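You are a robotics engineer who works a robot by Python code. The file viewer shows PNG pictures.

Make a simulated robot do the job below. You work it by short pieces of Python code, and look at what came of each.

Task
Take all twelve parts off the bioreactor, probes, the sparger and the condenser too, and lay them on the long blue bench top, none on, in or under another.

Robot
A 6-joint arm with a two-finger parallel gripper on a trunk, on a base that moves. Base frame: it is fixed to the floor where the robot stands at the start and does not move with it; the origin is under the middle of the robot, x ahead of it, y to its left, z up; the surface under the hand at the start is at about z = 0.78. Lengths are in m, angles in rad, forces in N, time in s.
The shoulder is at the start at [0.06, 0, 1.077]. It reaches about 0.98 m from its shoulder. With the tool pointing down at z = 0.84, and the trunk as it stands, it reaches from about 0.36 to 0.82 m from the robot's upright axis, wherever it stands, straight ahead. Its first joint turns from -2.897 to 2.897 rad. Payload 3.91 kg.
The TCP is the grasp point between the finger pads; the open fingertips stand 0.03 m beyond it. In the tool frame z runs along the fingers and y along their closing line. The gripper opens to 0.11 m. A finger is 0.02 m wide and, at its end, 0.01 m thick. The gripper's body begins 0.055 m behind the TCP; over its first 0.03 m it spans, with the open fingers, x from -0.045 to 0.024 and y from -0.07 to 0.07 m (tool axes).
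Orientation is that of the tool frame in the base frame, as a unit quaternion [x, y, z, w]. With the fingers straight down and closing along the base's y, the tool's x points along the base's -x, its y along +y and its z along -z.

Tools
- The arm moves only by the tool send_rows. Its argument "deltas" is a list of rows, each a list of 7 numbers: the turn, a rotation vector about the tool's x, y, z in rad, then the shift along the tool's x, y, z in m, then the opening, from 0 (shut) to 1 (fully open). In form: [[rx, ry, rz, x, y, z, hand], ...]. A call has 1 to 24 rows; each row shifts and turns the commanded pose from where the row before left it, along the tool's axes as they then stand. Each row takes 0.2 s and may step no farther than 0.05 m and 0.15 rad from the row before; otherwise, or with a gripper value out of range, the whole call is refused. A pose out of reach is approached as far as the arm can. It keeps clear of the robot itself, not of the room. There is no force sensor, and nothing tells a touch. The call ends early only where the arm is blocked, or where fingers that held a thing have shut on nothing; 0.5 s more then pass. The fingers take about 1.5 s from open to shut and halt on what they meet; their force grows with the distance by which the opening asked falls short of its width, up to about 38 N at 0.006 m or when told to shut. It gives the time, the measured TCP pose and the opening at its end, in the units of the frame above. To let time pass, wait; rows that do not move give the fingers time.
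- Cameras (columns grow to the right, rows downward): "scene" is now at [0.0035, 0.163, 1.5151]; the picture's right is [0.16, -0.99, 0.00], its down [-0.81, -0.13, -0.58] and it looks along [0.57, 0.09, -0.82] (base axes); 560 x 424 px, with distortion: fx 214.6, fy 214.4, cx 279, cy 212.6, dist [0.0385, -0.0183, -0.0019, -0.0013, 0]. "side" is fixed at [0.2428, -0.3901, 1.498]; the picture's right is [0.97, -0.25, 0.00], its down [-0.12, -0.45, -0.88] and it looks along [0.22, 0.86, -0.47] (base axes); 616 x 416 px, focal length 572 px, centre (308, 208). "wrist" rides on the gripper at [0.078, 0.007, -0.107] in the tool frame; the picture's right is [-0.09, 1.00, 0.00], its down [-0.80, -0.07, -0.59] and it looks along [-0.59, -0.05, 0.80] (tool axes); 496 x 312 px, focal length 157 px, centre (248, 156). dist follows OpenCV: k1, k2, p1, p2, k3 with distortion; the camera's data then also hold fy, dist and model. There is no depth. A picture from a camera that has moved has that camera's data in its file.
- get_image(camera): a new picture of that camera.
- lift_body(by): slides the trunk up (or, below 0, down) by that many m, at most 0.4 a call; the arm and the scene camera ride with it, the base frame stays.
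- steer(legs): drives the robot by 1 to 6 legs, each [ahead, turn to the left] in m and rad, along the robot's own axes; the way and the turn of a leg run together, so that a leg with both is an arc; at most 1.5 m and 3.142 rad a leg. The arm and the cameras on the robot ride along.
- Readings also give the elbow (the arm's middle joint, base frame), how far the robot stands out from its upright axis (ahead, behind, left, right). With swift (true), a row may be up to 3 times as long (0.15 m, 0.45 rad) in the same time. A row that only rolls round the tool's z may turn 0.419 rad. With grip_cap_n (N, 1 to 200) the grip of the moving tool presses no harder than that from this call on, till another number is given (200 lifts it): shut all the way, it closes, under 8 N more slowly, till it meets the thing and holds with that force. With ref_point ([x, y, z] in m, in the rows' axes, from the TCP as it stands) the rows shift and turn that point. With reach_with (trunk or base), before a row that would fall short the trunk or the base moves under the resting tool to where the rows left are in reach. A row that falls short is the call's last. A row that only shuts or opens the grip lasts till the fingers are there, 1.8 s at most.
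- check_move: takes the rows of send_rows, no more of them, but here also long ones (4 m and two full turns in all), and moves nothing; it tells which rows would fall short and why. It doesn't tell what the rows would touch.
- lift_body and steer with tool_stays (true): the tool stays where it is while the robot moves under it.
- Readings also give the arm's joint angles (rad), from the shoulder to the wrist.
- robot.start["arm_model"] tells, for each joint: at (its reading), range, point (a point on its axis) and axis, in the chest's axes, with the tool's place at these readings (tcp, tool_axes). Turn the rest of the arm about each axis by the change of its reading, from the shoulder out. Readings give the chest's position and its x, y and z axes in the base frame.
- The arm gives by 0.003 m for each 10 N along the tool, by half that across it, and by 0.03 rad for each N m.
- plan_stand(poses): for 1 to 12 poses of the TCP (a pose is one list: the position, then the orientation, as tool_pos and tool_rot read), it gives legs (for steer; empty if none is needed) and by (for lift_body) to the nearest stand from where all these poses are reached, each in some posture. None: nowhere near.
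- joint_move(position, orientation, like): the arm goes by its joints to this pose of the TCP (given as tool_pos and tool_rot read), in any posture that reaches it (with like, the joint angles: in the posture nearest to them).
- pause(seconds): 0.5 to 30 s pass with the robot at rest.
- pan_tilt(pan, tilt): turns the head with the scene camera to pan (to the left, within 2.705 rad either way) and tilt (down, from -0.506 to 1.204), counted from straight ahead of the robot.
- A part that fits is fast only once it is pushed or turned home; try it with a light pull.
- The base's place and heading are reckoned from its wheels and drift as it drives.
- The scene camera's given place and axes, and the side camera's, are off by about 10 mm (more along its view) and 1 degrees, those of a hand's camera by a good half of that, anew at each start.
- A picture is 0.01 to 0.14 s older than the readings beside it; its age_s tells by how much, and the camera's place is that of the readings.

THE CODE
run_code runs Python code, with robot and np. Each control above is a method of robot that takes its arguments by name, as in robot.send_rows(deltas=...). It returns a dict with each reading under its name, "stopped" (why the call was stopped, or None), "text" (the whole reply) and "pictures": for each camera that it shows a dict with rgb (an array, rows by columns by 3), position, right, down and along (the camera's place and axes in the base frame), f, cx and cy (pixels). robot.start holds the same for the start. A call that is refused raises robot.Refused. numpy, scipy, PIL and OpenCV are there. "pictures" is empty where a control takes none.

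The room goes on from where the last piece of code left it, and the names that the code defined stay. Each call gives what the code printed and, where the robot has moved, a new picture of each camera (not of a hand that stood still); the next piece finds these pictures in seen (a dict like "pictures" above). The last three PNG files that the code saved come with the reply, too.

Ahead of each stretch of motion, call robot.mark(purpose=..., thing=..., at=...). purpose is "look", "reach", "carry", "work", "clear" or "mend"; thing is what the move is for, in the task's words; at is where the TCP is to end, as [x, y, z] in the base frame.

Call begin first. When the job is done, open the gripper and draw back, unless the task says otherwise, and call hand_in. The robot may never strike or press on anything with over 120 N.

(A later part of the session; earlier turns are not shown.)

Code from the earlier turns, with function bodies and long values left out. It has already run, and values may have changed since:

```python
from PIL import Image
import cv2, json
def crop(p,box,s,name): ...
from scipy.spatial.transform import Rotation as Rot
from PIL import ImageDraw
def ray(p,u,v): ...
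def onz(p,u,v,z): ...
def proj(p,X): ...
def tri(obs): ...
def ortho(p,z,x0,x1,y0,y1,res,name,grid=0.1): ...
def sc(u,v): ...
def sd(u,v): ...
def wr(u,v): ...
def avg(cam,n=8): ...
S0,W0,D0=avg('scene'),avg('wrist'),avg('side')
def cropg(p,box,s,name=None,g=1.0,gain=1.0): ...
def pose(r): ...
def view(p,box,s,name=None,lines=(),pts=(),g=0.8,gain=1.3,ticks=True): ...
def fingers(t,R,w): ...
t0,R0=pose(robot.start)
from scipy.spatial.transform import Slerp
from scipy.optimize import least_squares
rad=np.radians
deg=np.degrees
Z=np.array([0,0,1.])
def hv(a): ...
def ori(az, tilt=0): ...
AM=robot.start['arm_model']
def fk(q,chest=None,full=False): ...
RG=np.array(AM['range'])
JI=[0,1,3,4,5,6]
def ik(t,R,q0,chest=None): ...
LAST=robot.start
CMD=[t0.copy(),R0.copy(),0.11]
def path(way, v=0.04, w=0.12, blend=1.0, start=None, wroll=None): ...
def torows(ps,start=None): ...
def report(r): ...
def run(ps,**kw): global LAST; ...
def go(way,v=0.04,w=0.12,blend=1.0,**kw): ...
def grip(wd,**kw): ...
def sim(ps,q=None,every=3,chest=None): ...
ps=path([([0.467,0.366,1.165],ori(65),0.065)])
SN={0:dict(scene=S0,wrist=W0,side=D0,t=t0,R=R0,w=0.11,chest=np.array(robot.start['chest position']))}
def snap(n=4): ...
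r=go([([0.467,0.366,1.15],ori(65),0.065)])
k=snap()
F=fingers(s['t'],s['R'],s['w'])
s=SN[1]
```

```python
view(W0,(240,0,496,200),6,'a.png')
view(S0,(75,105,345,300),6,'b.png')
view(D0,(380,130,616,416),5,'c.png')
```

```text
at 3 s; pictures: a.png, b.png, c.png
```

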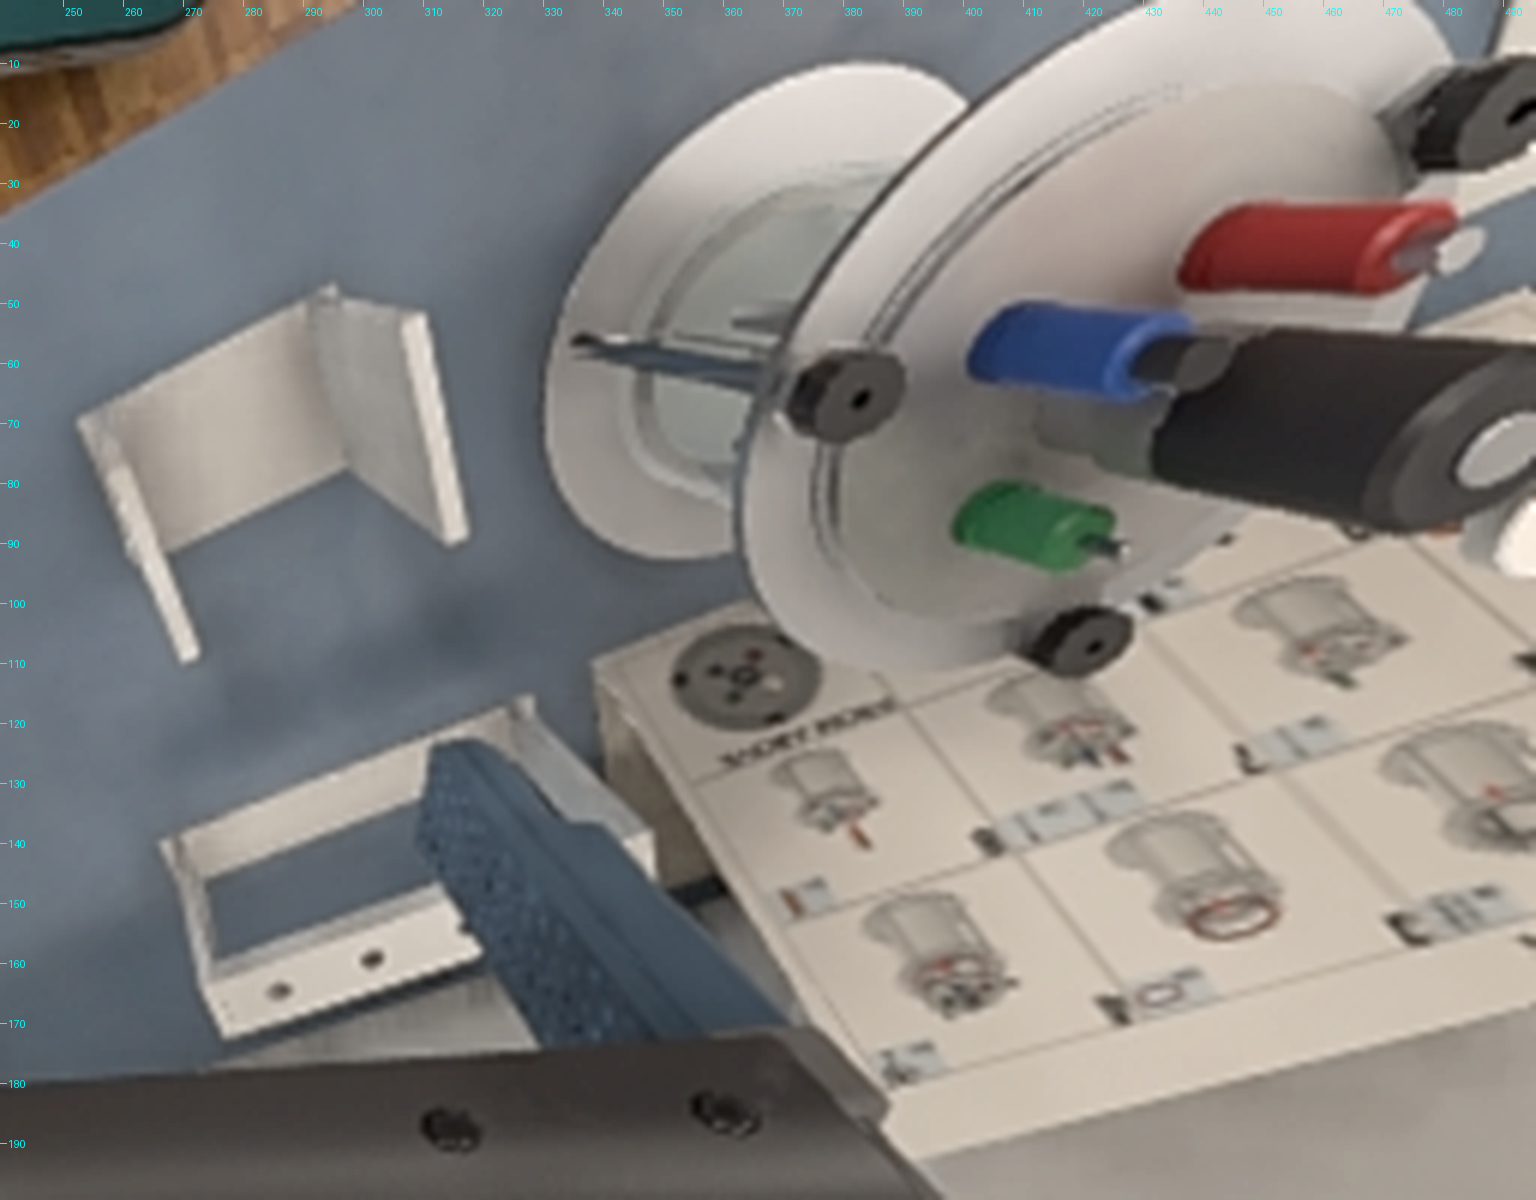

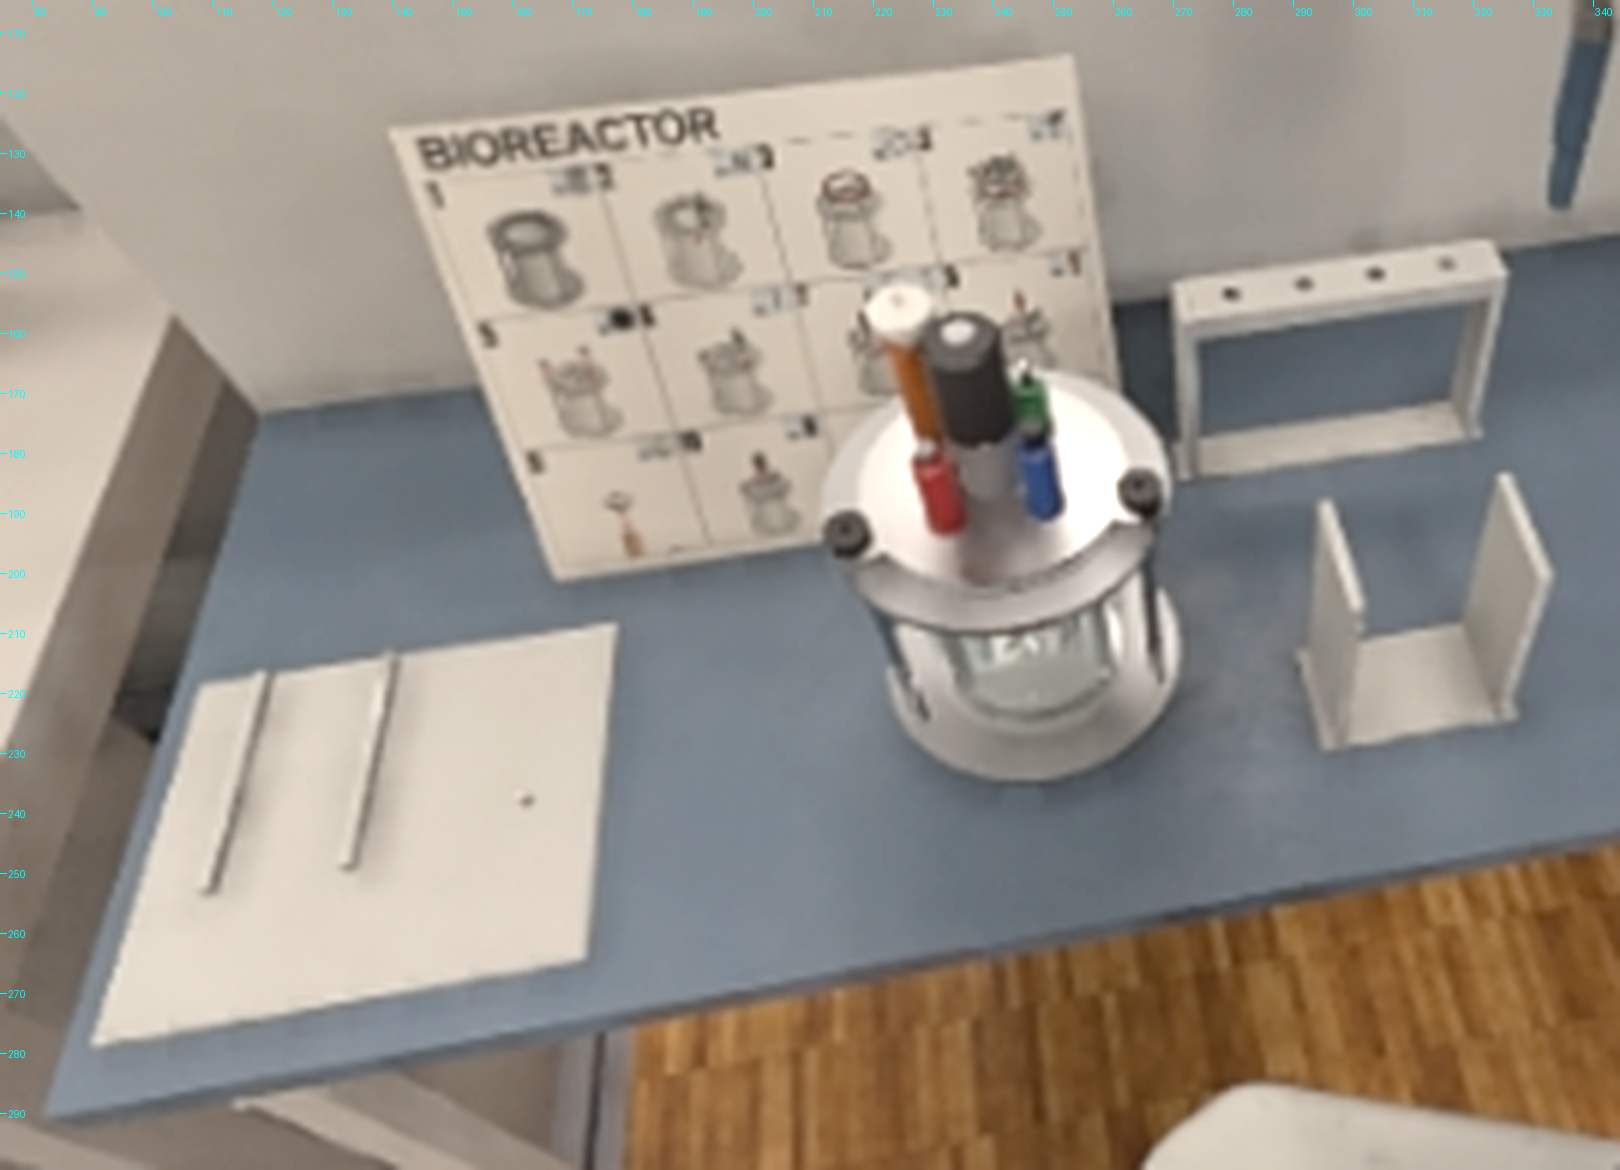

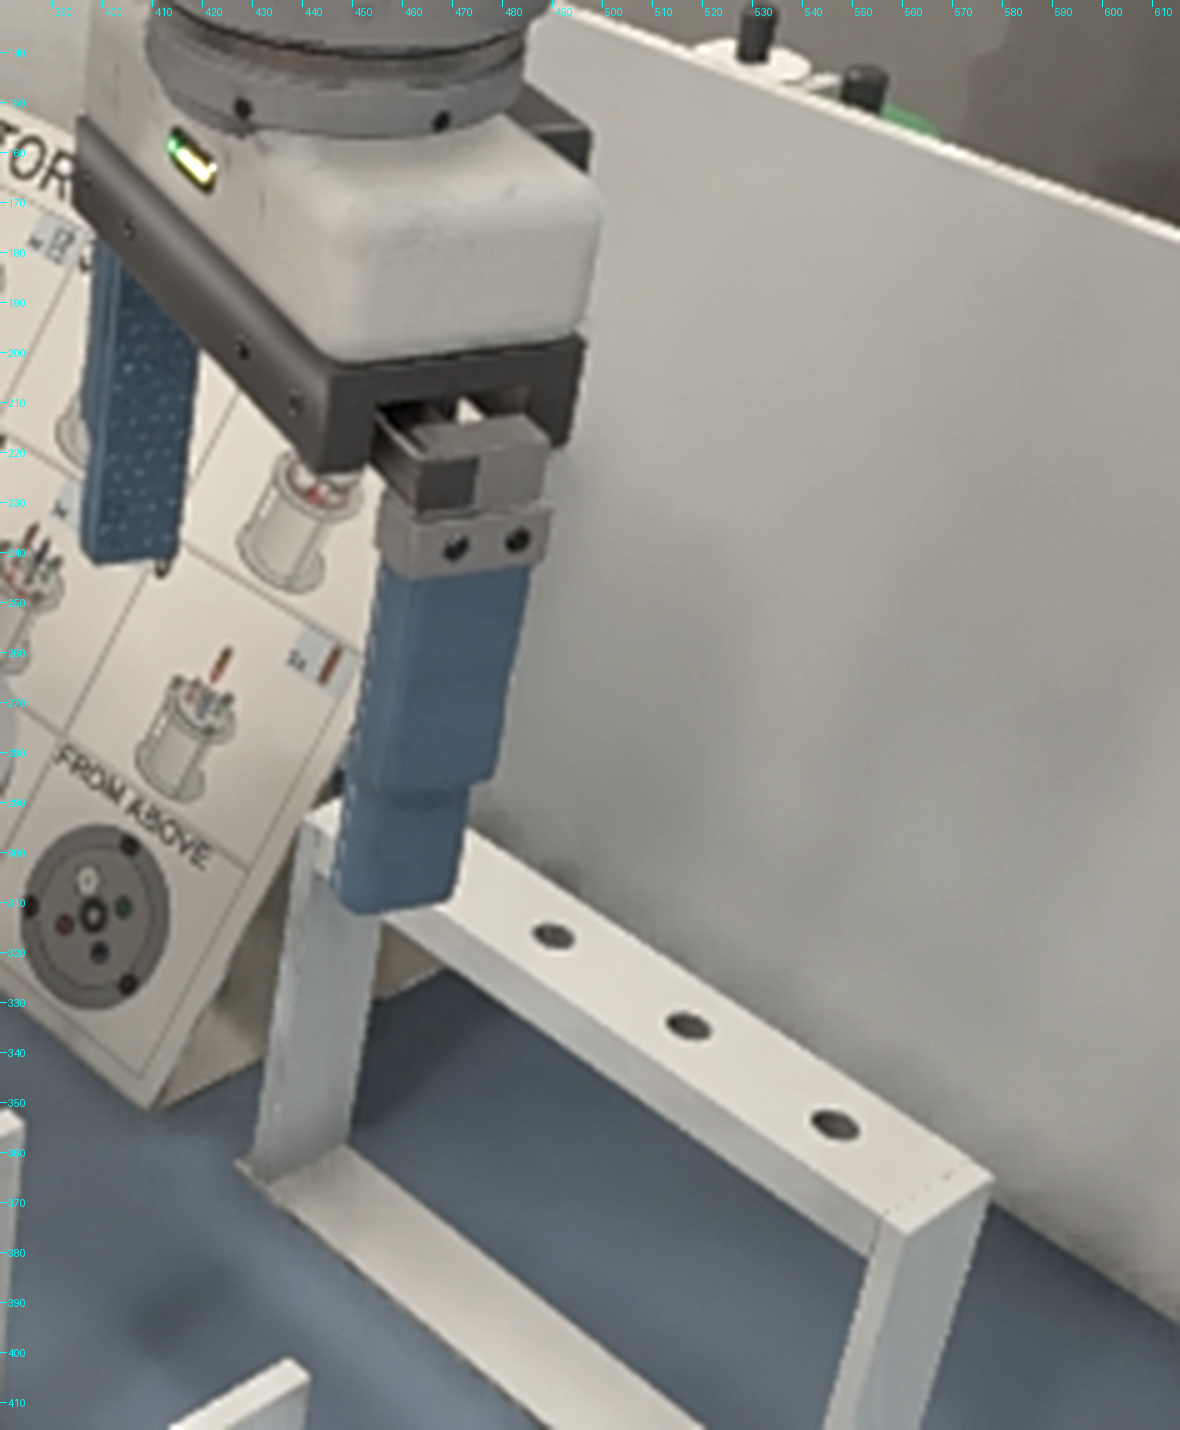

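```python
def view(p,box,s,name=None,lines=(),pts=(),g=0.8,gain=1.3,ticks=True):
    im=cropg(p,box,s,None,g,gain); d=ImageDraw.Draw(im)
    f=lambda uv:((uv[0]-box[0])*s,(uv[1]-box[1])*s)
    for L in lines:
        d.line([f(q) for q in proj(p,np.array(L))],fill=(255,255,0),width=1)
    for X in pts:
        a,b=f(proj(p,X)); d.line([(a-5,b),(a+5,b)],fill=(255,0,255)); d.line([(a,b-5),(a,b+5)],fill=(255,0,255))
    if name: im.save(name)
    return im
OBS=[]
def add(k,cam,box,s,d,sig=0.4):
    for n,(x,y) in d.items(): OBS.append((k,cam,n,box[0]+x/s,box[1]+y/s,sig))
add(1,'side',(400,180),5,dict(h1=(329,602),h2=(453.5,686.5),h3=(588.5,776),h4=(735,875),rFL=(202,569),rBL=(288,526),rFR=(806,985),rBR=(894,928),pTR=(442,116),pBR=(52,860),rbFL=(134,912)))
add(1,'side',(100,190),5,dict(mFL=(149,265),mBL=(620,127),mFR=(369,556),bFL=(66,281),uBL=(1408,809),uBR=(1425,824),uFL=(1180,922),uFR=(1195,939)))
add(1,'side',(240,100),6,dict(motor=(508,645),red=(357,791),blue=(479,864),green=(651,843),filt=(534,549),nL=(231,853),nR=(563,1132),nB=(751,851),Gled=(485,94),G1=(322,176),G2=(408,181),G3=(620,200),G4=(708,206)))
add(0,'side',(380,130),5,dict(pc=(93,915),Gled=(172,146),G1=(88,178),G2=(128,228),G3=(243,350),G4=(296,404)))
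add(1,'wrist',(0,0),6,dict(h4=(276,266),h3=(486,396),h2=(670,511.5),h1=(831,612),rFL=(962,634),rBL=(919,723),rFR=(100,77),rBR=(102,231),pTR=(789,1142),rbFL=(1124,539),rbFR=(548,118),pc=(1237,716),G4=(1011,1184),G3=(1258,1168)))
add(1,'wrist',(80,0),5,dict(motor=(884,620),red=(1006,539),blue=(866,416),green=(747,557),filt=(892,767),nL=(1100,570),nR=(747,232),nB=(727,677),mFR=(1396,497),mFL=(1579,737),bFL=(1633,715)))
add(0,'wrist',(240,0),6,dict(h4=(279.5,991),h3=(372.5,959),rFR=(201,988),rBR=(224,1039),rbFL=(533,695),rbFR=(159,843),pBR=(591,663),pc=(745,676),uBL=(469,538),uBR=(447,547),uFL=(426,311),uFR=(403,320),motor=(1503,450),red=(1460,250),blue=(1201,362),green=(1123,549),nR=(861,398),nB=(1094,646),nL=(1523,113),G2=(451,1130),G1=(726,1114)))
add(0,'wrist',(140,100),6,dict(G4=(171,585),G3=(418,569)))
add(0,'scene',(75,105),6,dict(h1=(1231.5,293),h2=(1303,283.5),h3=(1375.5,273.5),h4=(1447,263.5),rBL=(1172,283),rBR=(1490,239),rFR=(1508,272),pTR=(1073,55),rbFR=(1484,435),motor=(957,332),nL=(846,531),nR=(1138,488),mFL=(91,1046),mFR=(586,959),mBR=(618,623),mBL=(200,686),bFL=(45,1114),red=(926,447)),0.5)
add(1,'scene',(160,80),7,dict(Gled=(491,234)),0.6)
add(0,'scene',(320,70),10,dict(Gled=(548,259),G1=(308,364),G2=(412,371),G3=(670,386),G4=(773,393)),0.5)
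def corr(p,c):
    B=np.stack([p['right'],p['down'],p['along']],1); q=dict(p)
    q['position']=np.array(p['position'])+B@c[:3]; B=B@Rot.from_rotvec(c[3:6]).as_matrix()
    q['right'],q['down'],q['along']=B.T; return q
CAL={c:np.zeros(6) for c in ('scene','side','wrist')}
def cam(k,c): return corr(SN[k][c],CAL[c])
PT={}
def bundle(verbose=True,extra=None):
    names=sorted({o[2] for o in OBS}); names=[n for n in names if len({(o[0],o[1]) for o in OBS if o[2]==n})>1]
    obs=[o for o in OBS if o[2] in names]; ks=sorted({o[0] for o in obs})
    for n in names:
        if n not in PT:
            if n[0]=='G': PT[n]=np.array([0.024,0,-0.065])
            else: PT[n]=tri([(cam(o[0],o[1]),o[3],o[4]) for o in obs if o[2]==n])[0]
    cs=list(CAL); x0=np.concatenate([CAL[c] for c in cs]+[PT[n] for n in names]+[np.zeros(6*len(ks))])
    def f(x):
        C={c:x[6*i:6*i+6] for i,c in enumerate(cs)}; X={n:x[18+3*i:21+3*i] for i,n in enumerate(names)}
        E=x[18+3*len(names):].reshape(-1,6); cache={}; res=[]
        for k,c,n,u,v,sg in obs:
            if (k,c) not in cache: cache[k,c]=corr(SN[k][c],C[c])
            if k not in cache: e=E[ks.index(k)]; cache[k]=(e[:3],Rot.from_rotvec(e[3:]).as_matrix())
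            dt,dR=cache[k]; t,R=SN[k]['t'],SN[k]['R']; Y=X[n]
            if n[0]=='G': Y=R@Y+t if c=='wrist' else dR@R@Y+t+dt
            elif c=='wrist': Y=dR.T@(Y-t-dt)+t
            res.extend((proj(cache[k,c],Y)-[u,v])/sg)
        for c in cs:
            sc_=0.6 if c=='wrist' else 1
            res.extend(C[c]/(sc_*np.array([.008,.008,.012,.014,.014,.014])))
        res.extend((E/np.array([.0004]*3+[.0015]*3)).ravel())
        for a,b in (('G1','G4'),('G2','G3')): res.extend((X[a]-X[b]*[1,-1,1])/2e-4)
        for g in (['h1','h2','h3','h4','rFL','rFR','rBL','rBR'],['nL','nR','nB'],['mFL','mFR','mBL'],['uBL','uBR','uFL','uFR']):
            z=np.array([X[n][2] for n in g]); res.extend((z-z.mean())/3e-4)
        if extra: res.extend(extra(X,C))
        return np.array(res)
    s=least_squares(f,x0,loss='soft_l1',f_scale=1.5,x_scale=0.01)
    sd_=np.sqrt(np.diag(np.linalg.pinv(s.jac.T@s.jac)))
    for i,c in enumerate(cs): CAL[c]=s.x[6*i:6*i+6]; print(c,CAL[c],sd_[6*i:6*i+6])
    for i,n in enumerate(names):
        PT[n]=s.x[18+3*i:21+3*i]
        if verbose: print(n,PT[n],sd_[18+3*i:21+3*i])
    rr=s.fun[:2*len(obs)].reshape(-1,2); print('rms',np.sqrt((rr**2).mean()))
    for o,e in zip(obs,rr):
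        if np.abs(e).max()>2: print('  bad',o[:3],e*o[5])
bundle()
```

```text
scene [ 0.0098  0.0011 -0.009  -0.0185 -0.0138  0.003 ] [0.0023 0.0034 0.0045 0.0031 0.0036 0.0032]
side [ 0.012   0.006   0.0103  0.0001 -0.0122 -0.0105] [0.0036 0.0044 0.0042 0.002  0.0039 0.0027]
wrist [-0.0075  0.0011 -0.0026  0.0089  0.0027  0.0059] [0.0003 0.0031 0.0042 0.0027 0.0031 0.003 ]
G1 [ 0.0209  0.046  -0.0568] [0.0023 0.0005 0.0049]
G2 [ 0.0209  0.0252 -0.0565] [0.0023 0.0003 0.0049]
G3 [ 0.0208 -0.0253 -0.0566] [0.0023 0.0003 0.0049]
G4 [ 0.0208 -0.046  -0.0568] [0.0023 0.0005 0.0049]
Gled [ 0.0223  0.0068 -0.0808] [0.0023 0.0005 0.0049]
bFL [0.0783 0.8435 0.7729] [0.0036 0.0054 0.0067]
blue [0.4494 0.3373 1.0276] [0.0012 0.0021 0.0054]
filt [0.4839 0.4114 1.0791] [0.0013 0.0029 0.0054]
green [0.5022 0.3567 1.0159] [0.0015 0.0025 0.0055]
h1 [0.6729 0.268  0.9341] [0.003  0.0025 0.0057]
h2 [0.6901 0.2211 0.9341] [0.0032 0.0022 0.0057]
h3 [0.7072 0.1741 0.9341] [0.0034 0.002  0.0057]
h4 [0.7244 0.1274 0.9342] [0.0037 0.0019 0.0057]
mBL [0.3492 0.9229 0.7797] [0.0026 0.0066 0.0065]
mFL [0.1173 0.8376 0.7797] [0.0033 0.0052 0.0065]
mFR [0.2108 0.5836 0.7797] [0.0021 0.0035 0.0065]
motor [0.4667 0.3746 1.0706] [0.0012 0.0024 0.0053]
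nB [0.5474 0.4028 0.9802] [0.0018 0.0029 0.0055]
nL [0.403  0.4362 0.9802] [0.0009 0.0027 0.0055]
nR [0.4581 0.2851 0.9801] [0.0014 0.0018 0.0055]
pBR [0.6198 0.3329 0.7811] [0.0032 0.0045 0.0075]
pTR [0.7607 0.3864 1.0382] [0.0034 0.0035 0.0055]
pc [0.6193 0.3961 0.8206] [0.0026 0.0036 0.0066]
rBL [0.6793 0.3098 0.934 ] [0.0029 0.0028 0.0057]
rBR [0.7553 0.0996 0.9341] [0.004  0.0019 0.0057]
rFL [0.6413 0.2949 0.934 ] [0.0027 0.0026 0.0057]
rFR [0.718  0.0858 0.9342] [0.0038 0.0017 0.0057]
rbFL [0.6378 0.3032 0.7794] [0.0029 0.0029 0.0066]
rbFR [0.7177 0.0787 0.7828] [0.0043 0.0021 0.0069]
red [0.4294 0.3901 1.0239] [0.001  0.0025 0.0054]
uBL [0.5022 0.1879 0.9331] [0.0021 0.0017 0.0058]
uBR [0.5047 0.1805 0.9332] [0.0022 0.0017 0.0058]
uFL [0.427  0.1604 0.9331] [0.0017 0.0014 0.0058]
uFR [0.4291 0.1533 0.9332] [0.0018 0.0013 0.0058]
rms 1.9446868580097112
  bad (1, 'side', 'G2') [-0.0955  0.851 ]
  bad (1, 'wrist', 'pc') [ 3.3736 -0.3054]
  bad (1, 'wrist', 'G4') [ 0.7215 -7.0533]
  bad (1, 'wrist', 'G3') [ 0.127 -7.54 ]
  bad (0, 'wrist', 'G4') [-0.7215  1.1684]
at 3 s; pictures: none, as the robot has not moved
```

```python
for k in SN:
    s=SN[k];p=s['wrist']
    print(s['R'].T@(p['position']-s['t']),s['R'].T@p['right'],s['R'].T@p['down'],s['R'].T@p['along'],{a:b for a,b in p.items() if a not in('rgb',)})
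print([o for o in OBS if o[2] in('G3','G4') and o[1]=='wrist'])
print({a:b for a,b in seen['wrist'].items() if a!='rgb'})
for k in SN: print(proj(cam(k,'wrist'),SN[k]['R']@PT['G4']+SN[k]['t']))
```

```text
[ 0.0778  0.006  -0.1045] [-0.0871  0.9962  0.0006] [-0.8021 -0.0699 -0.593 ] [-0.5907 -0.0521  0.8052] {'position': array([0.3995, 0.0395, 1.3165]), 'right': array([ 0.0871,  0.9962, -0.0004]), 'down': array([ 0.8009, -0.0699,  0.5946]), 'along': array([ 0.5923, -0.0521, -0.804 ]), 'f': 157.1, 'cx': 248.0, 'cy': 156.0, 'age_s': 0.041}
[ 0.0759  0.0062 -0.1084] [-0.0881  0.9961 -0.    ] [-0.8026 -0.0709 -0.5923] [-0.59   -0.0522  0.8058] {'position': array([0.4289, 0.2984, 1.2572]), 'right': array([-0.8663,  0.4994,  0.0054]), 'down': array([0.4056, 0.6974, 0.5909]), 'along': array([ 0.2914,  0.5141, -0.8068]), 'f': 157.1, 'cx': 248.0, 'cy': 156.0, 'age_s': 0.025}
[(1, 'wrist', 'G4', 168.5, 197.33333333333334, 0.4), (1, 'wrist', 'G3', 209.66666666666666, 194.66666666666666, 0.4), (0, 'wrist', 'G4', 168.5, 197.5, 0.4), (0, 'wrist', 'G3', 209.66666666666669, 194.83333333333331, 0.4)]
{'position': array([0.4289, 0.2984, 1.2572]), 'right': array([-0.8663,  0.4994,  0.0054]), 'down': array([0.4056, 0.6974, 0.5909]), 'along': array([ 0.2914,  0.5141, -0.8068]), 'f': 157.1, 'cx': 248.0, 'cy': 156.0, 'age_s': 0.025}
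[167.7785 198.6684]
[169.2215 190.2801]
at 3 s; pictures: none, as the robot has not moved
```

```python
CH=np.array([0,0,1.0769])
for r in (robot.start,LAST):
    a,B=fk(r['joint angles'],CH); t,R=pose(r); print(a,t,Rot.from_matrix(R.T@B).as_rotvec())
WP=np.array([0.0775,0.0065,-0.1067]); WB=Rot.from_matrix(np.array([[-0.0876,0.9962,0.0003],[-0.8023,-0.0704,-0.5927],[-0.5904,-0.0521,0.8055]]).T).as_matrix()
def fuse(r):
    t,R=pose(r); ch=np.array([0,0,r['chest position'][2]]); a,B=fk(r['joint angles'],ch)
    return (t+a)/2,Rot.from_matrix([R,B]).mean().as_matrix()
def fixw(s):
    p=s['wrist']; p['raw_position']=p.get('raw_position',p['position']); p['position']=s['t']+s['R']@WP; p['right'],p['down'],p['along']=(s['R']@WB).T
for k,r in ((0,robot.start),(1,LAST)):
    SN[k]['t'],SN[k]['R']=fuse(r); SN[k]['r']=r; fixw(SN[k])
    print(SN[k]['scene']['position'],SN[k]['scene']['along'],SN[k]['side']['position'],SN[k]['side']['along'])
def snap(n=4):
    k=max(SN)+1; t,R=fuse(LAST)
    SN[k]=dict(scene=avg('scene',n),wrist=avg('wrist',n),side=avg('side',n),t=t,R=R,w=LAST['grip_width'],r=LAST,cmd=[np.copy(c) for c in CMD]); fixw(SN[k]); print('snap',k,t); return k
bundle()
s=SN[1];F=fingers(s['t'],s['R'],s['w'])
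view(cam(1,'wrist'),(180,60,330,200),7,'a.png',F)
view(cam(1,'side'),(280,100,380,220),7,'b.png',F)
s=SN[0];F=fingers(s['t'],s['R'],s['w'])
view(cam(0,'side'),(380,200,500,330),7,'c.png',F)
```

```text
[0.4761 0.0329 1.2117] [0.4775 0.0335 1.2122] [-0.      0.0014  0.0002]
[0.4657 0.3646 1.1501] [0.4659 0.3648 1.1487] [0.0005 0.0036 0.0012]
[0.0035 0.163  1.5151] [ 0.5681  0.0923 -0.8177] [ 0.2428 -0.3901  1.498 ] [ 0.2191  0.8562 -0.4679]
[0.0034 0.1631 1.5151] [ 0.5682  0.0923 -0.8177] [ 0.2428 -0.3901  1.498 ] [ 0.2191  0.8562 -0.4679]
scene [ 0.0093  0.0011 -0.0077 -0.0164 -0.01    0.0028] [0.0021 0.0032 0.0043 0.0028 0.0033 0.0028]
side [ 0.0051  0.0033  0.0055 -0.0027 -0.0039 -0.013 ] [0.0031 0.0043 0.0038 0.0017 0.0034 0.0023]
wrist [-0.0079 -0.0009 -0.004   0.0002 -0.0027  0.0024] [0.0002 0.003  0.004  0.0024 0.0028 0.0024]
G1 [ 0.0226  0.046  -0.059 ] [0.002  0.0004 0.0048]
G2 [ 0.0225  0.0253 -0.0588] [0.002  0.0003 0.0048]
G3 [ 0.0225 -0.0253 -0.0588] [0.002  0.0003 0.0048]
G4 [ 0.0225 -0.046  -0.059 ] [0.002  0.0004 0.0048]
Gled [ 0.0242  0.007  -0.0829] [0.002  0.0005 0.0047]
bFL [0.0823 0.8405 0.7713] [0.0031 0.0049 0.0062]
blue [0.4493 0.3341 1.0297] [0.0011 0.0018 0.0052]
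filt [0.4829 0.4062 1.0822] [0.0012 0.0025 0.0052]
green [0.502  0.3534 1.018 ] [0.0014 0.0021 0.0052]
h1 [0.6748 0.2657 0.9349] [0.0026 0.0021 0.0054]
h2 [0.6921 0.2188 0.9348] [0.0027 0.0019 0.0054]
h3 [0.7093 0.1717 0.9349] [0.0029 0.0018 0.0054]
h4 [0.7265 0.1249 0.9349] [0.0031 0.0016 0.0054]
mBL [0.3535 0.9199 0.7785] [0.0024 0.0058 0.006 ]
mFL [0.1211 0.8343 0.7785] [0.0029 0.0046 0.006 ]
mFR [0.2136 0.5814 0.7785] [0.0018 0.0031 0.006 ]
motor [0.466  0.3704 1.0731] [0.0011 0.0021 0.0051]
nB [0.548  0.3999 0.9816] [0.0016 0.0025 0.0053]
nL [0.4037 0.4326 0.9816] [0.0009 0.0024 0.0053]
nR [0.4584 0.2828 0.9815] [0.0012 0.0015 0.0052]
pBR [0.6223 0.3301 0.7812] [0.003  0.0042 0.0072]
pTR [0.763  0.3843 1.0396] [0.003  0.003  0.0053]
pc [0.6224 0.3946 0.8198] [0.0024 0.0034 0.0062]
rBL [0.6814 0.3076 0.9348] [0.0025 0.0024 0.0054]
rBR [0.7578 0.097  0.9348] [0.0034 0.0016 0.0054]
rFL [0.643  0.2926 0.9347] [0.0023 0.0022 0.0054]
rFR [0.7201 0.0833 0.9348] [0.0032 0.0015 0.0054]
rbFL [0.6411 0.3015 0.7783] [0.0025 0.0025 0.0061]
rbFR [0.723  0.0754 0.7801] [0.0038 0.0019 0.0066]
red [0.4295 0.3863 1.0258] [0.0009 0.0022 0.0052]
uBL [0.5026 0.186  0.9337] [0.0018 0.0016 0.0056]
uBR [0.5051 0.1786 0.9337] [0.0019 0.0016 0.0056]
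uFL [0.427  0.1585 0.9337] [0.0015 0.0013 0.0056]
uFR [0.429  0.1513 0.9337] [0.0015 0.0012 0.0056]
rms 0.7282676839630351
  bad (1, 'wrist', 'pc') [ 3.474  -0.3747]
at 3 s; pictures: a.png, b.png, c.png
```

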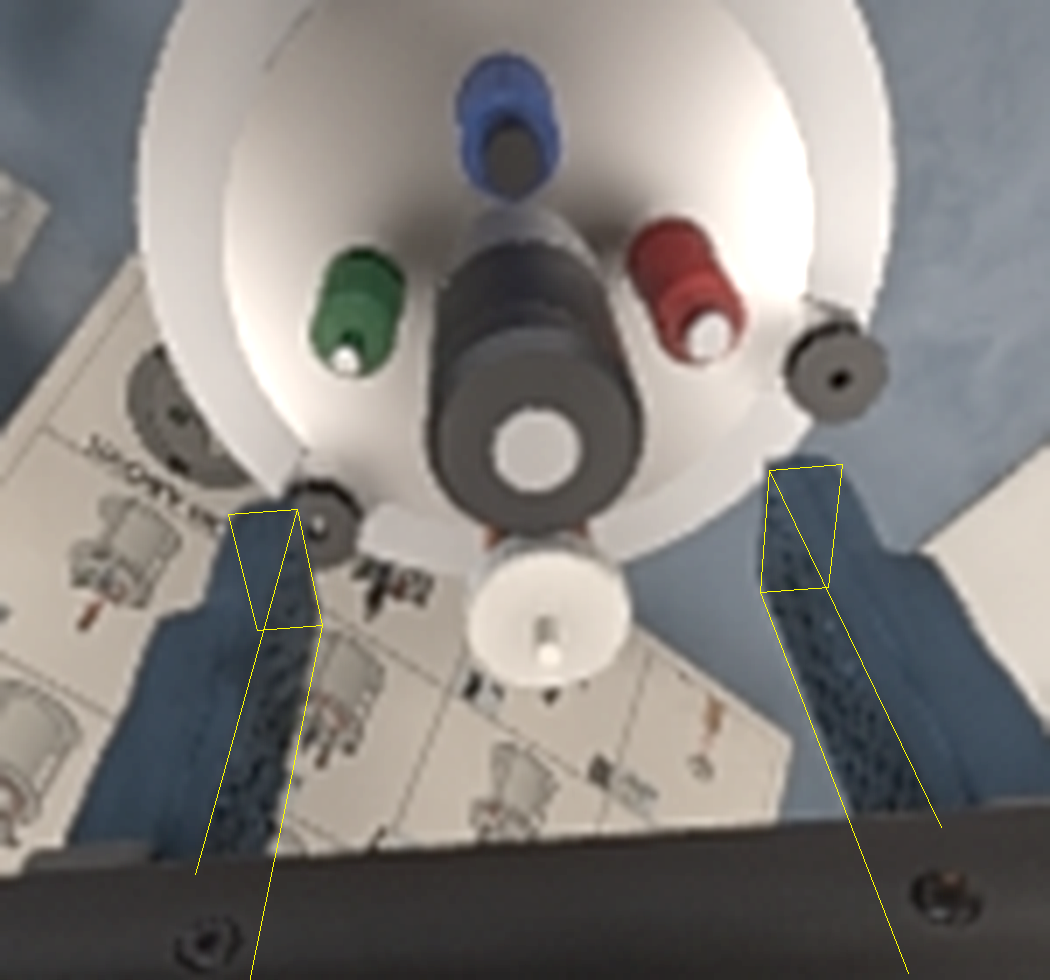

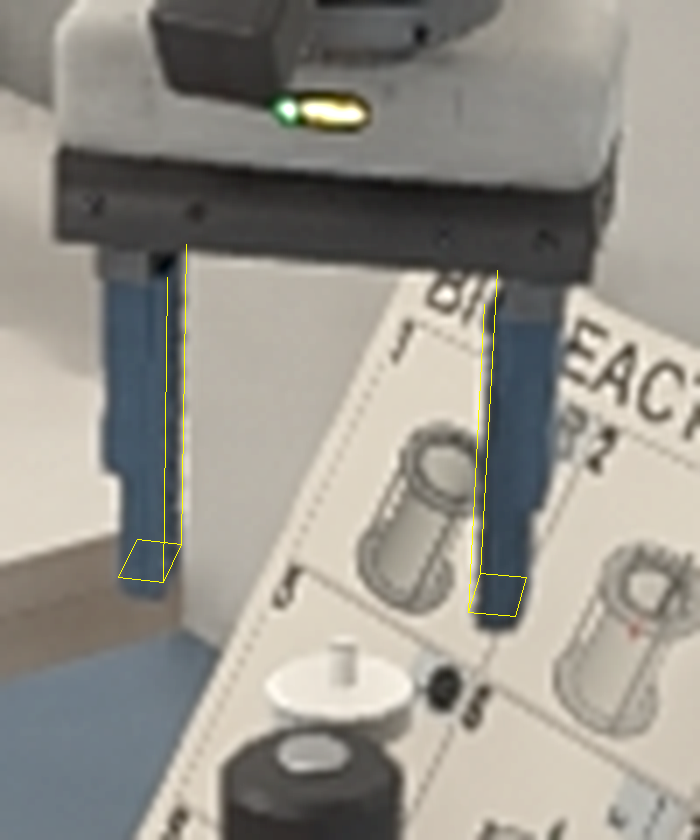

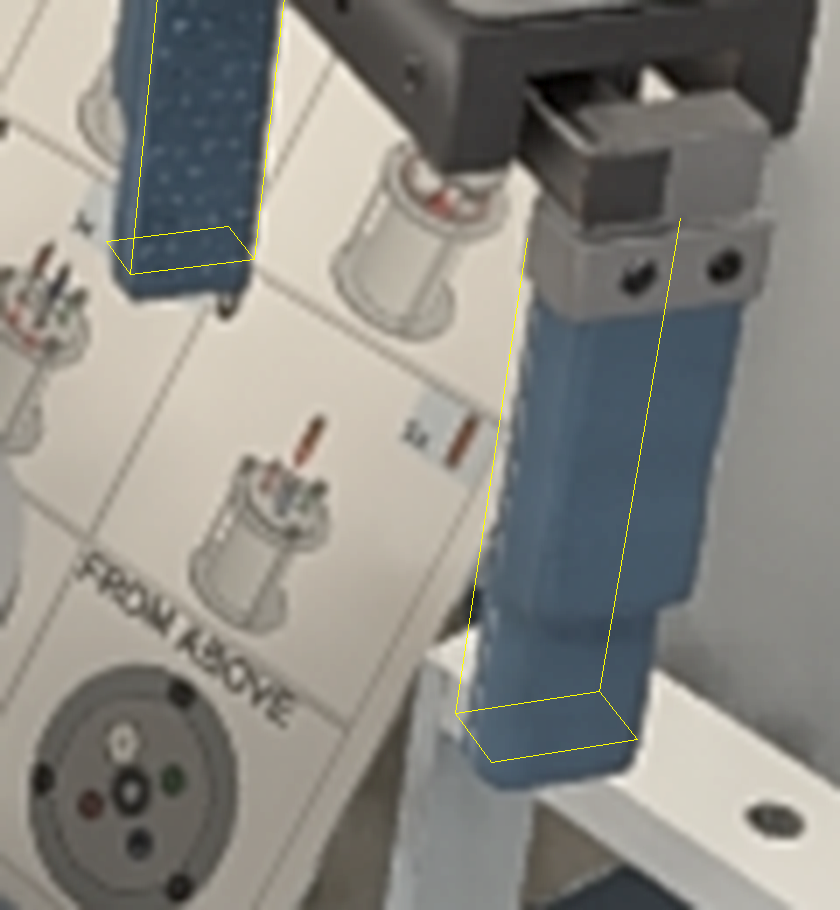

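```python
OBS[:]=[o for o in OBS if o[:3]!=(1,'wrist','pc')]
KN=[(1,'side',[0.0093,0.0375,0.0295],280+142/7,100+597/7),(1,'side',[0.0093,-0.0375,0.0295],280+496/7,100+632/7),
    (0,'side',[0,0.0555,0.0297],380+190/7,200+296/7),(0,'side',[0,-0.0643,0.0295],380+560/7,200+785/7)]
def extra(X,C):
    res=[]
    for k,c,Y,u,v in KN: res.extend((proj(corr(SN[k][c],C[c]),SN[k]['R']@Y+SN[k]['t'])-[u,v])/0.6)
    return res
bundle(extra=extra)
N=(PT['nL']+PT['nR']+PT['nB'])/3; print('centre',N)
for n in ('nL','nR','nB','red','blue','green','filt','motor'):
    d=PT[n]-N; print(n,np.hypot(d[0],d[1]),deg(np.arctan2(d[1],d[0])))
d=PT['h1']-PT['h4'];print(deg(np.arctan2(d[1],d[0])))
def circ(c,r,z=None,n=48):
    a=np.linspace(0,2*np.pi,n+1); return np.stack([c[0]+r*np.cos(a),c[1]+r*np.sin(a),np.full(n+1,c[2] if z is None else z)],1)
view(cam(1,'side'),(255,180,395,400),6,'a.png',[circ(N,.1,.962),circ(N,.075,.972),circ(N,.1,.795),[N*[1,1,0]+Z*.78,N*[1,1,0]+Z*1.1]]+[circ(PT[n],.012) for n in('nL','nR','nB')])
view(cam(1,'wrist'),(180,20,330,170),7,'b.png',[circ(N,.1,.962),circ(N,.075,.972),circ(N,.02,1.07)]+[circ(PT[n],.012) for n in('nL','nR','nB')]+fingers(SN[1]['t'],SN[1]['R'],.065))
```

```text
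scene [ 0.0095 -0.0022 -0.0115 -0.0164 -0.01    0.0026] [0.0021 0.0019 0.0017 0.0028 0.0028 0.0019]
side [ 0.0052 -0.002   0.0048 -0.0033 -0.0042 -0.0132] [0.0016 0.0011 0.002  0.0014 0.0021 0.002 ]
wrist [-0.0078  0.002  -0.0083  0.0002 -0.003   0.0025] [0.0002 0.0006 0.0009 0.0024 0.0021 0.0016]
G1 [ 0.023   0.0459 -0.0644] [0.0007 0.0003 0.0007]
G2 [ 0.023   0.0252 -0.0642] [0.0007 0.0002 0.0007]
G3 [ 0.0229 -0.0252 -0.0642] [0.0007 0.0002 0.0007]
G4 [ 0.023  -0.0458 -0.0644] [0.0007 0.0003 0.0007]
Gled [ 0.0246  0.007  -0.0883] [0.0008 0.0005 0.0008]
bFL [0.0826 0.84   0.7765] [0.0017 0.0036 0.0028]
blue [0.4491 0.3336 1.0355] [0.0006 0.001  0.0012]
filt [0.4826 0.4057 1.0877] [0.0008 0.0015 0.0014]
green [0.5017 0.3529 1.0238] [0.0008 0.0012 0.0012]
h1 [0.6738 0.2653 0.9411] [0.0012 0.0011 0.0011]
h2 [0.6911 0.2185 0.941 ] [0.0012 0.0011 0.0011]
h3 [0.7083 0.1716 0.9411] [0.0013 0.0011 0.0011]
h4 [0.7255 0.1249 0.9411] [0.0013 0.0011 0.0011]
mBL [0.3534 0.9189 0.784 ] [0.0018 0.0036 0.0023]
mFL [0.1215 0.8335 0.7839] [0.0016 0.0031 0.0023]
mFR [0.2138 0.581  0.784 ] [0.0012 0.0022 0.0022]
motor [0.4658 0.3699 1.0788] [0.0006 0.0011 0.001 ]
nB [0.5475 0.3993 0.9874] [0.001  0.0013 0.001 ]
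nL [0.4036 0.432  0.9874] [0.0007 0.0012 0.001 ]
nR [0.4582 0.2825 0.9874] [0.0007 0.0008 0.001 ]
pBR [0.6214 0.3293 0.7878] [0.0024 0.0037 0.0043]
pTR [0.7617 0.3835 1.0455] [0.0018 0.0015 0.0014]
pc [0.6213 0.3945 0.8253] [0.0026 0.0044 0.0045]
rBL [0.6804 0.3071 0.941 ] [0.0013 0.0012 0.0011]
rBR [0.7567 0.0971 0.941 ] [0.0014 0.0012 0.0011]
rFL [0.6422 0.2921 0.9409] [0.0012 0.0012 0.0011]
rFR [0.719  0.0834 0.9411] [0.0013 0.0011 0.0011]
rbFL [0.6403 0.301  0.7848] [0.0016 0.0015 0.0022]
rbFR [0.7222 0.0753 0.7864] [0.0026 0.0016 0.0033]
red [0.4293 0.3858 1.0316] [0.0006 0.0012 0.0012]
uBL [0.5021 0.1856 0.9401] [0.001  0.0012 0.0014]
uBR [0.5046 0.1783 0.9401] [0.001  0.0012 0.0014]
uFL [0.4267 0.1582 0.9401] [0.0008 0.0011 0.0014]
uFR [0.4288 0.1511 0.9401] [0.0008 0.0011 0.0014]
rms 0.42491348551165314
centre [0.4698 0.3712 0.9874]
nL 0.0898333064039693 137.47532137567484
nR 0.08951745155486436 -97.42466910195425
nB 0.08267656538059161 19.83107900693831
red 0.04295824451213943 160.18027125908452
blue 0.04288969477894088 -118.7852392113366
green 0.03681400214575451 -29.86860632182815
filt 0.036756617845386114 69.51221506745682
motor 0.004210087014202523 -161.7524920002143
110.19607409653094
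at 3 s; pictures: a.png, b.png
```

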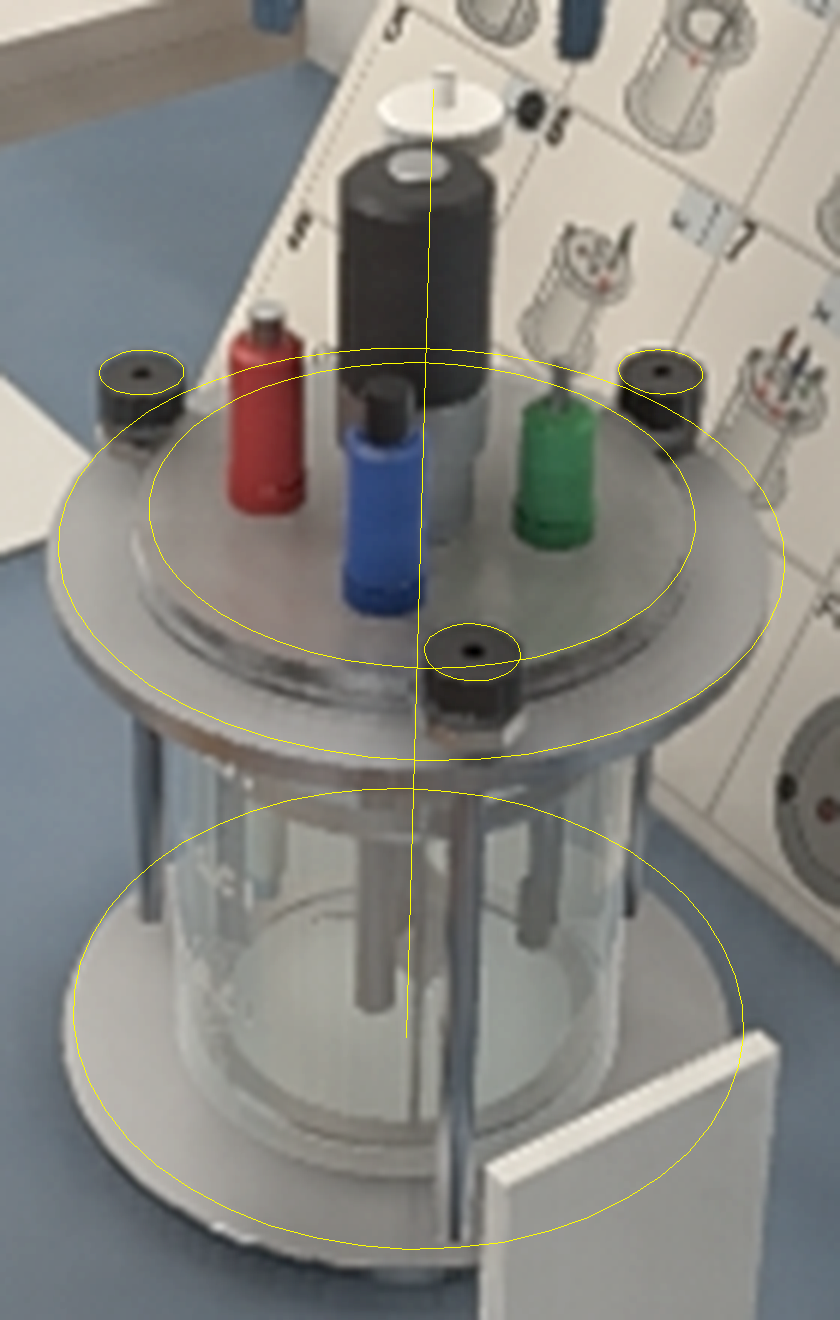

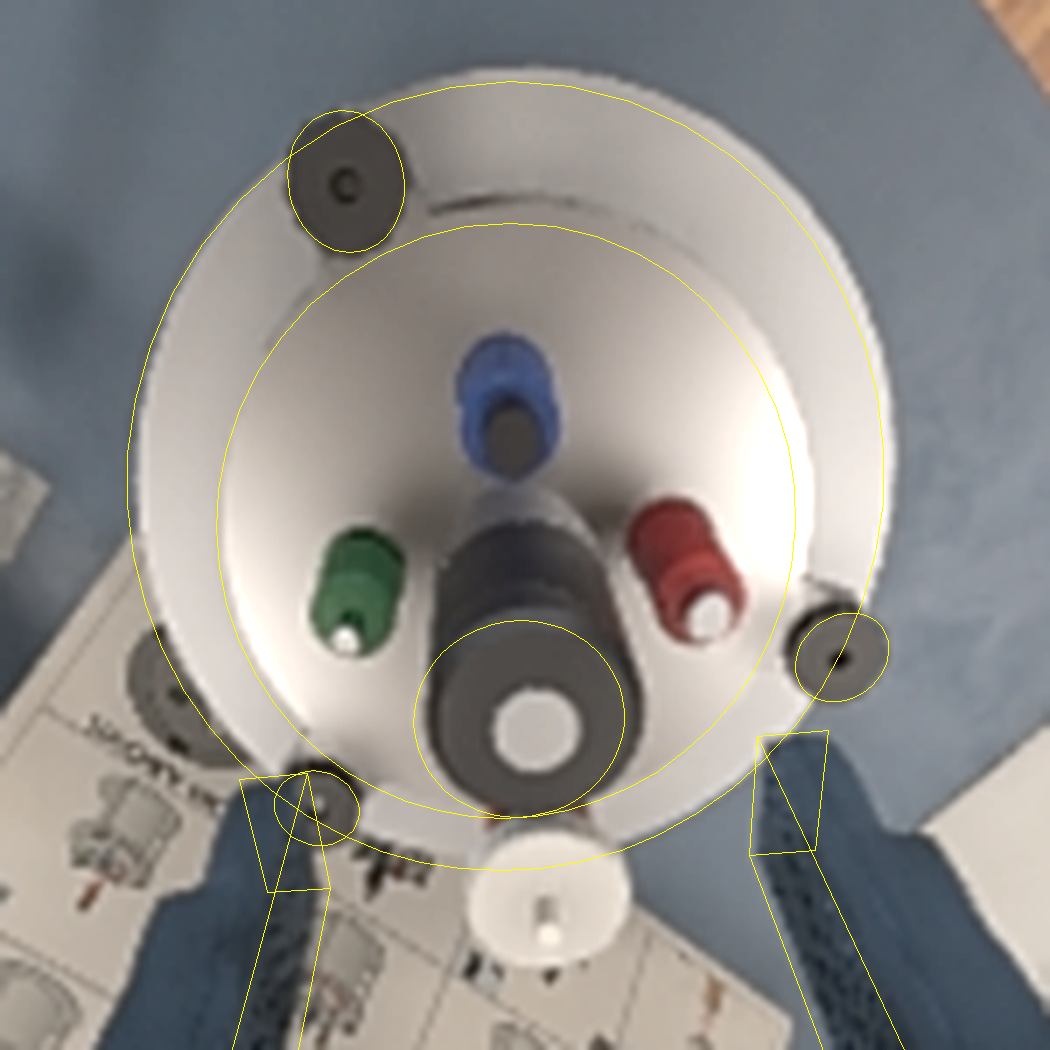

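```python
C0=np.array([0.4658,0.3697,0]); ZB=0.7805
def zat(p,c,r,u,v):
    o,d=ray(p,u,v); h=d[:2]/np.linalg.norm(d[:2]); L=(np.array(c)[:2]-o[:2])@h-r
    return round(float(o[2]+L*d[2]/np.linalg.norm(d[:2])),4)
p=cam(1,'side'); f=lambda x,y:(255+x/6,180+y/6)
for n,c,r,xy in [('motor black top edge',C0,.02,(416,221)),('motor black bottom',C0,.02,(425,410)),('hub bottom',C0,.016,(430,544)),('plate top edge',C0,.076,(380,683)),('plate low edge',C0,.076,(380,708)),('flange top',C0,.1,(380,768)),('flange low',C0,.1,(380,794)),
  ('red base',PT['red'],.0105,(267,515)),('red ring top',PT['red'],.0105,(267,496)),('red head top',PT['red'],.01,(267,365)),('blue base',PT['blue'],.0105,(384,615)),('blue ring top',PT['blue'],.0105,(384,594)),('blue head top',PT['blue'],.01,(386,463)),('blue tip',PT['blue'],.006,(374,1012)),
  ('green base',PT['green'],.011,(554,550)),('green ring top',PT['green'],.011,(554,527)),('green head top',PT['green'],.01,(558,432)),('green tip',PT['green'],.005,(533,948)),('red tip',PT['red'],.005,(263,900)),('filter disc top',PT['filt'],0,(441,108)),('base plate top',C0,.1,(400,1265)),('vessel floor',C0,.055,(400,1122)),('baffle ring low',C0,.055,(400,838))]:
    print(n,zat(p,c,r,*f(*xy)))
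BA=20.1; EW=hv(BA); EU=hv(BA+90)
def B(w,u,z=0): return EW*w+EU*u+Z*z
def toB(X): return np.array([X@EW,X@EU,X[2]])
def orthoB(p,z,name,w0=0.3,w1=1.0,u0=-0.8,u1=0.82,res=0.001,lines=(),grid=0.1):
    ws=np.arange(w1,w0,-res);us=np.arange(u1,u0,-res); Wg,Ug=np.meshgrid(ws,us,indexing='ij')
    X=Wg[...,None]*EW+Ug[...,None]*EU+Z*z
    uv=(proj(p,X)-.5).astype(np.float32); uv[(X-p['position'])@p['along']<0.02]=-9
    a=cv2.remap(p['rgb'],uv[...,0],uv[...,1],cv2.INTER_CUBIC); im=Image.fromarray((np.clip((a/255.)**.8*1.3,0,1)*255).astype(np.uint8)); d=ImageDraw.Draw(im)
    for w in np.arange(np.ceil(w0/grid)*grid,w1,grid):
        d.text((2,(w1-w)/res),'%.2f'%w,fill=(255,255,0))
        for u in np.arange(np.ceil(u0/grid)*grid,u1,grid):
            a,b=(u1-u)/res,(w1-w)/res; d.line([(a-4,b),(a+4,b)],fill=(255,255,0)); d.line([(a,b-4),(a,b+4)],fill=(255,255,0)); d.text((a,2),'%.2f'%u,fill=(255,255,0))
    for L in lines: d.line([((u1-X@EU)/res,(w1-X@EW)/res) for X in L],fill=(255,0,255))
    im.save(name)
orthoB(cam(0,'scene'),ZB,'a.png',lines=[circ(C0,.1),circ(np.zeros(3),.36),circ(np.zeros(3),.82)])
orthoB(cam(0,'wrist'),ZB,'b.png',lines=[circ(C0,.1)])
print(toB(C0)); 
for n in('uBL','uFL','rFL','rFR','rBR','pBR','pTR','mFR','bFL'): print(n,toB(PT[n]))
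```

```text
motor black top edge 1.0736
motor black bottom 1.0169
hub bottom 0.9718
plate top edge 0.9696
plate low edge 0.9617
flange top 0.9612
flange low 0.9531
red base 0.9722
red ring top 0.9784
red head top 1.0199
blue base 0.972
blue ring top 0.9787
blue head top 1.0189
blue tip 0.8324
green base 0.9719
green ring top 0.9793
green head top 1.0088
green tip 0.8282
red tip 0.8329
filter disc top 1.0759
base plate top 0.7916
vessel floor 0.8008
baffle ring low 0.9027
[0.5645 0.1871 0.    ]
uBL [0.5353 0.0017 0.9401]
uFL [0.4551 0.002  0.9401]
rFL [0.7034 0.0537 0.9409]
rFR [ 0.7039 -0.1688  0.9411]
rBR [ 0.7439 -0.1689  0.941 ]
pBR [0.6968 0.0957 0.7878]
pTR [0.8471 0.0984 1.0455]
mFR [0.4005 0.4721 0.784 ]
bFL [0.3662 0.7604 0.7765]
at 3 s; pictures: a.png, b.png
```

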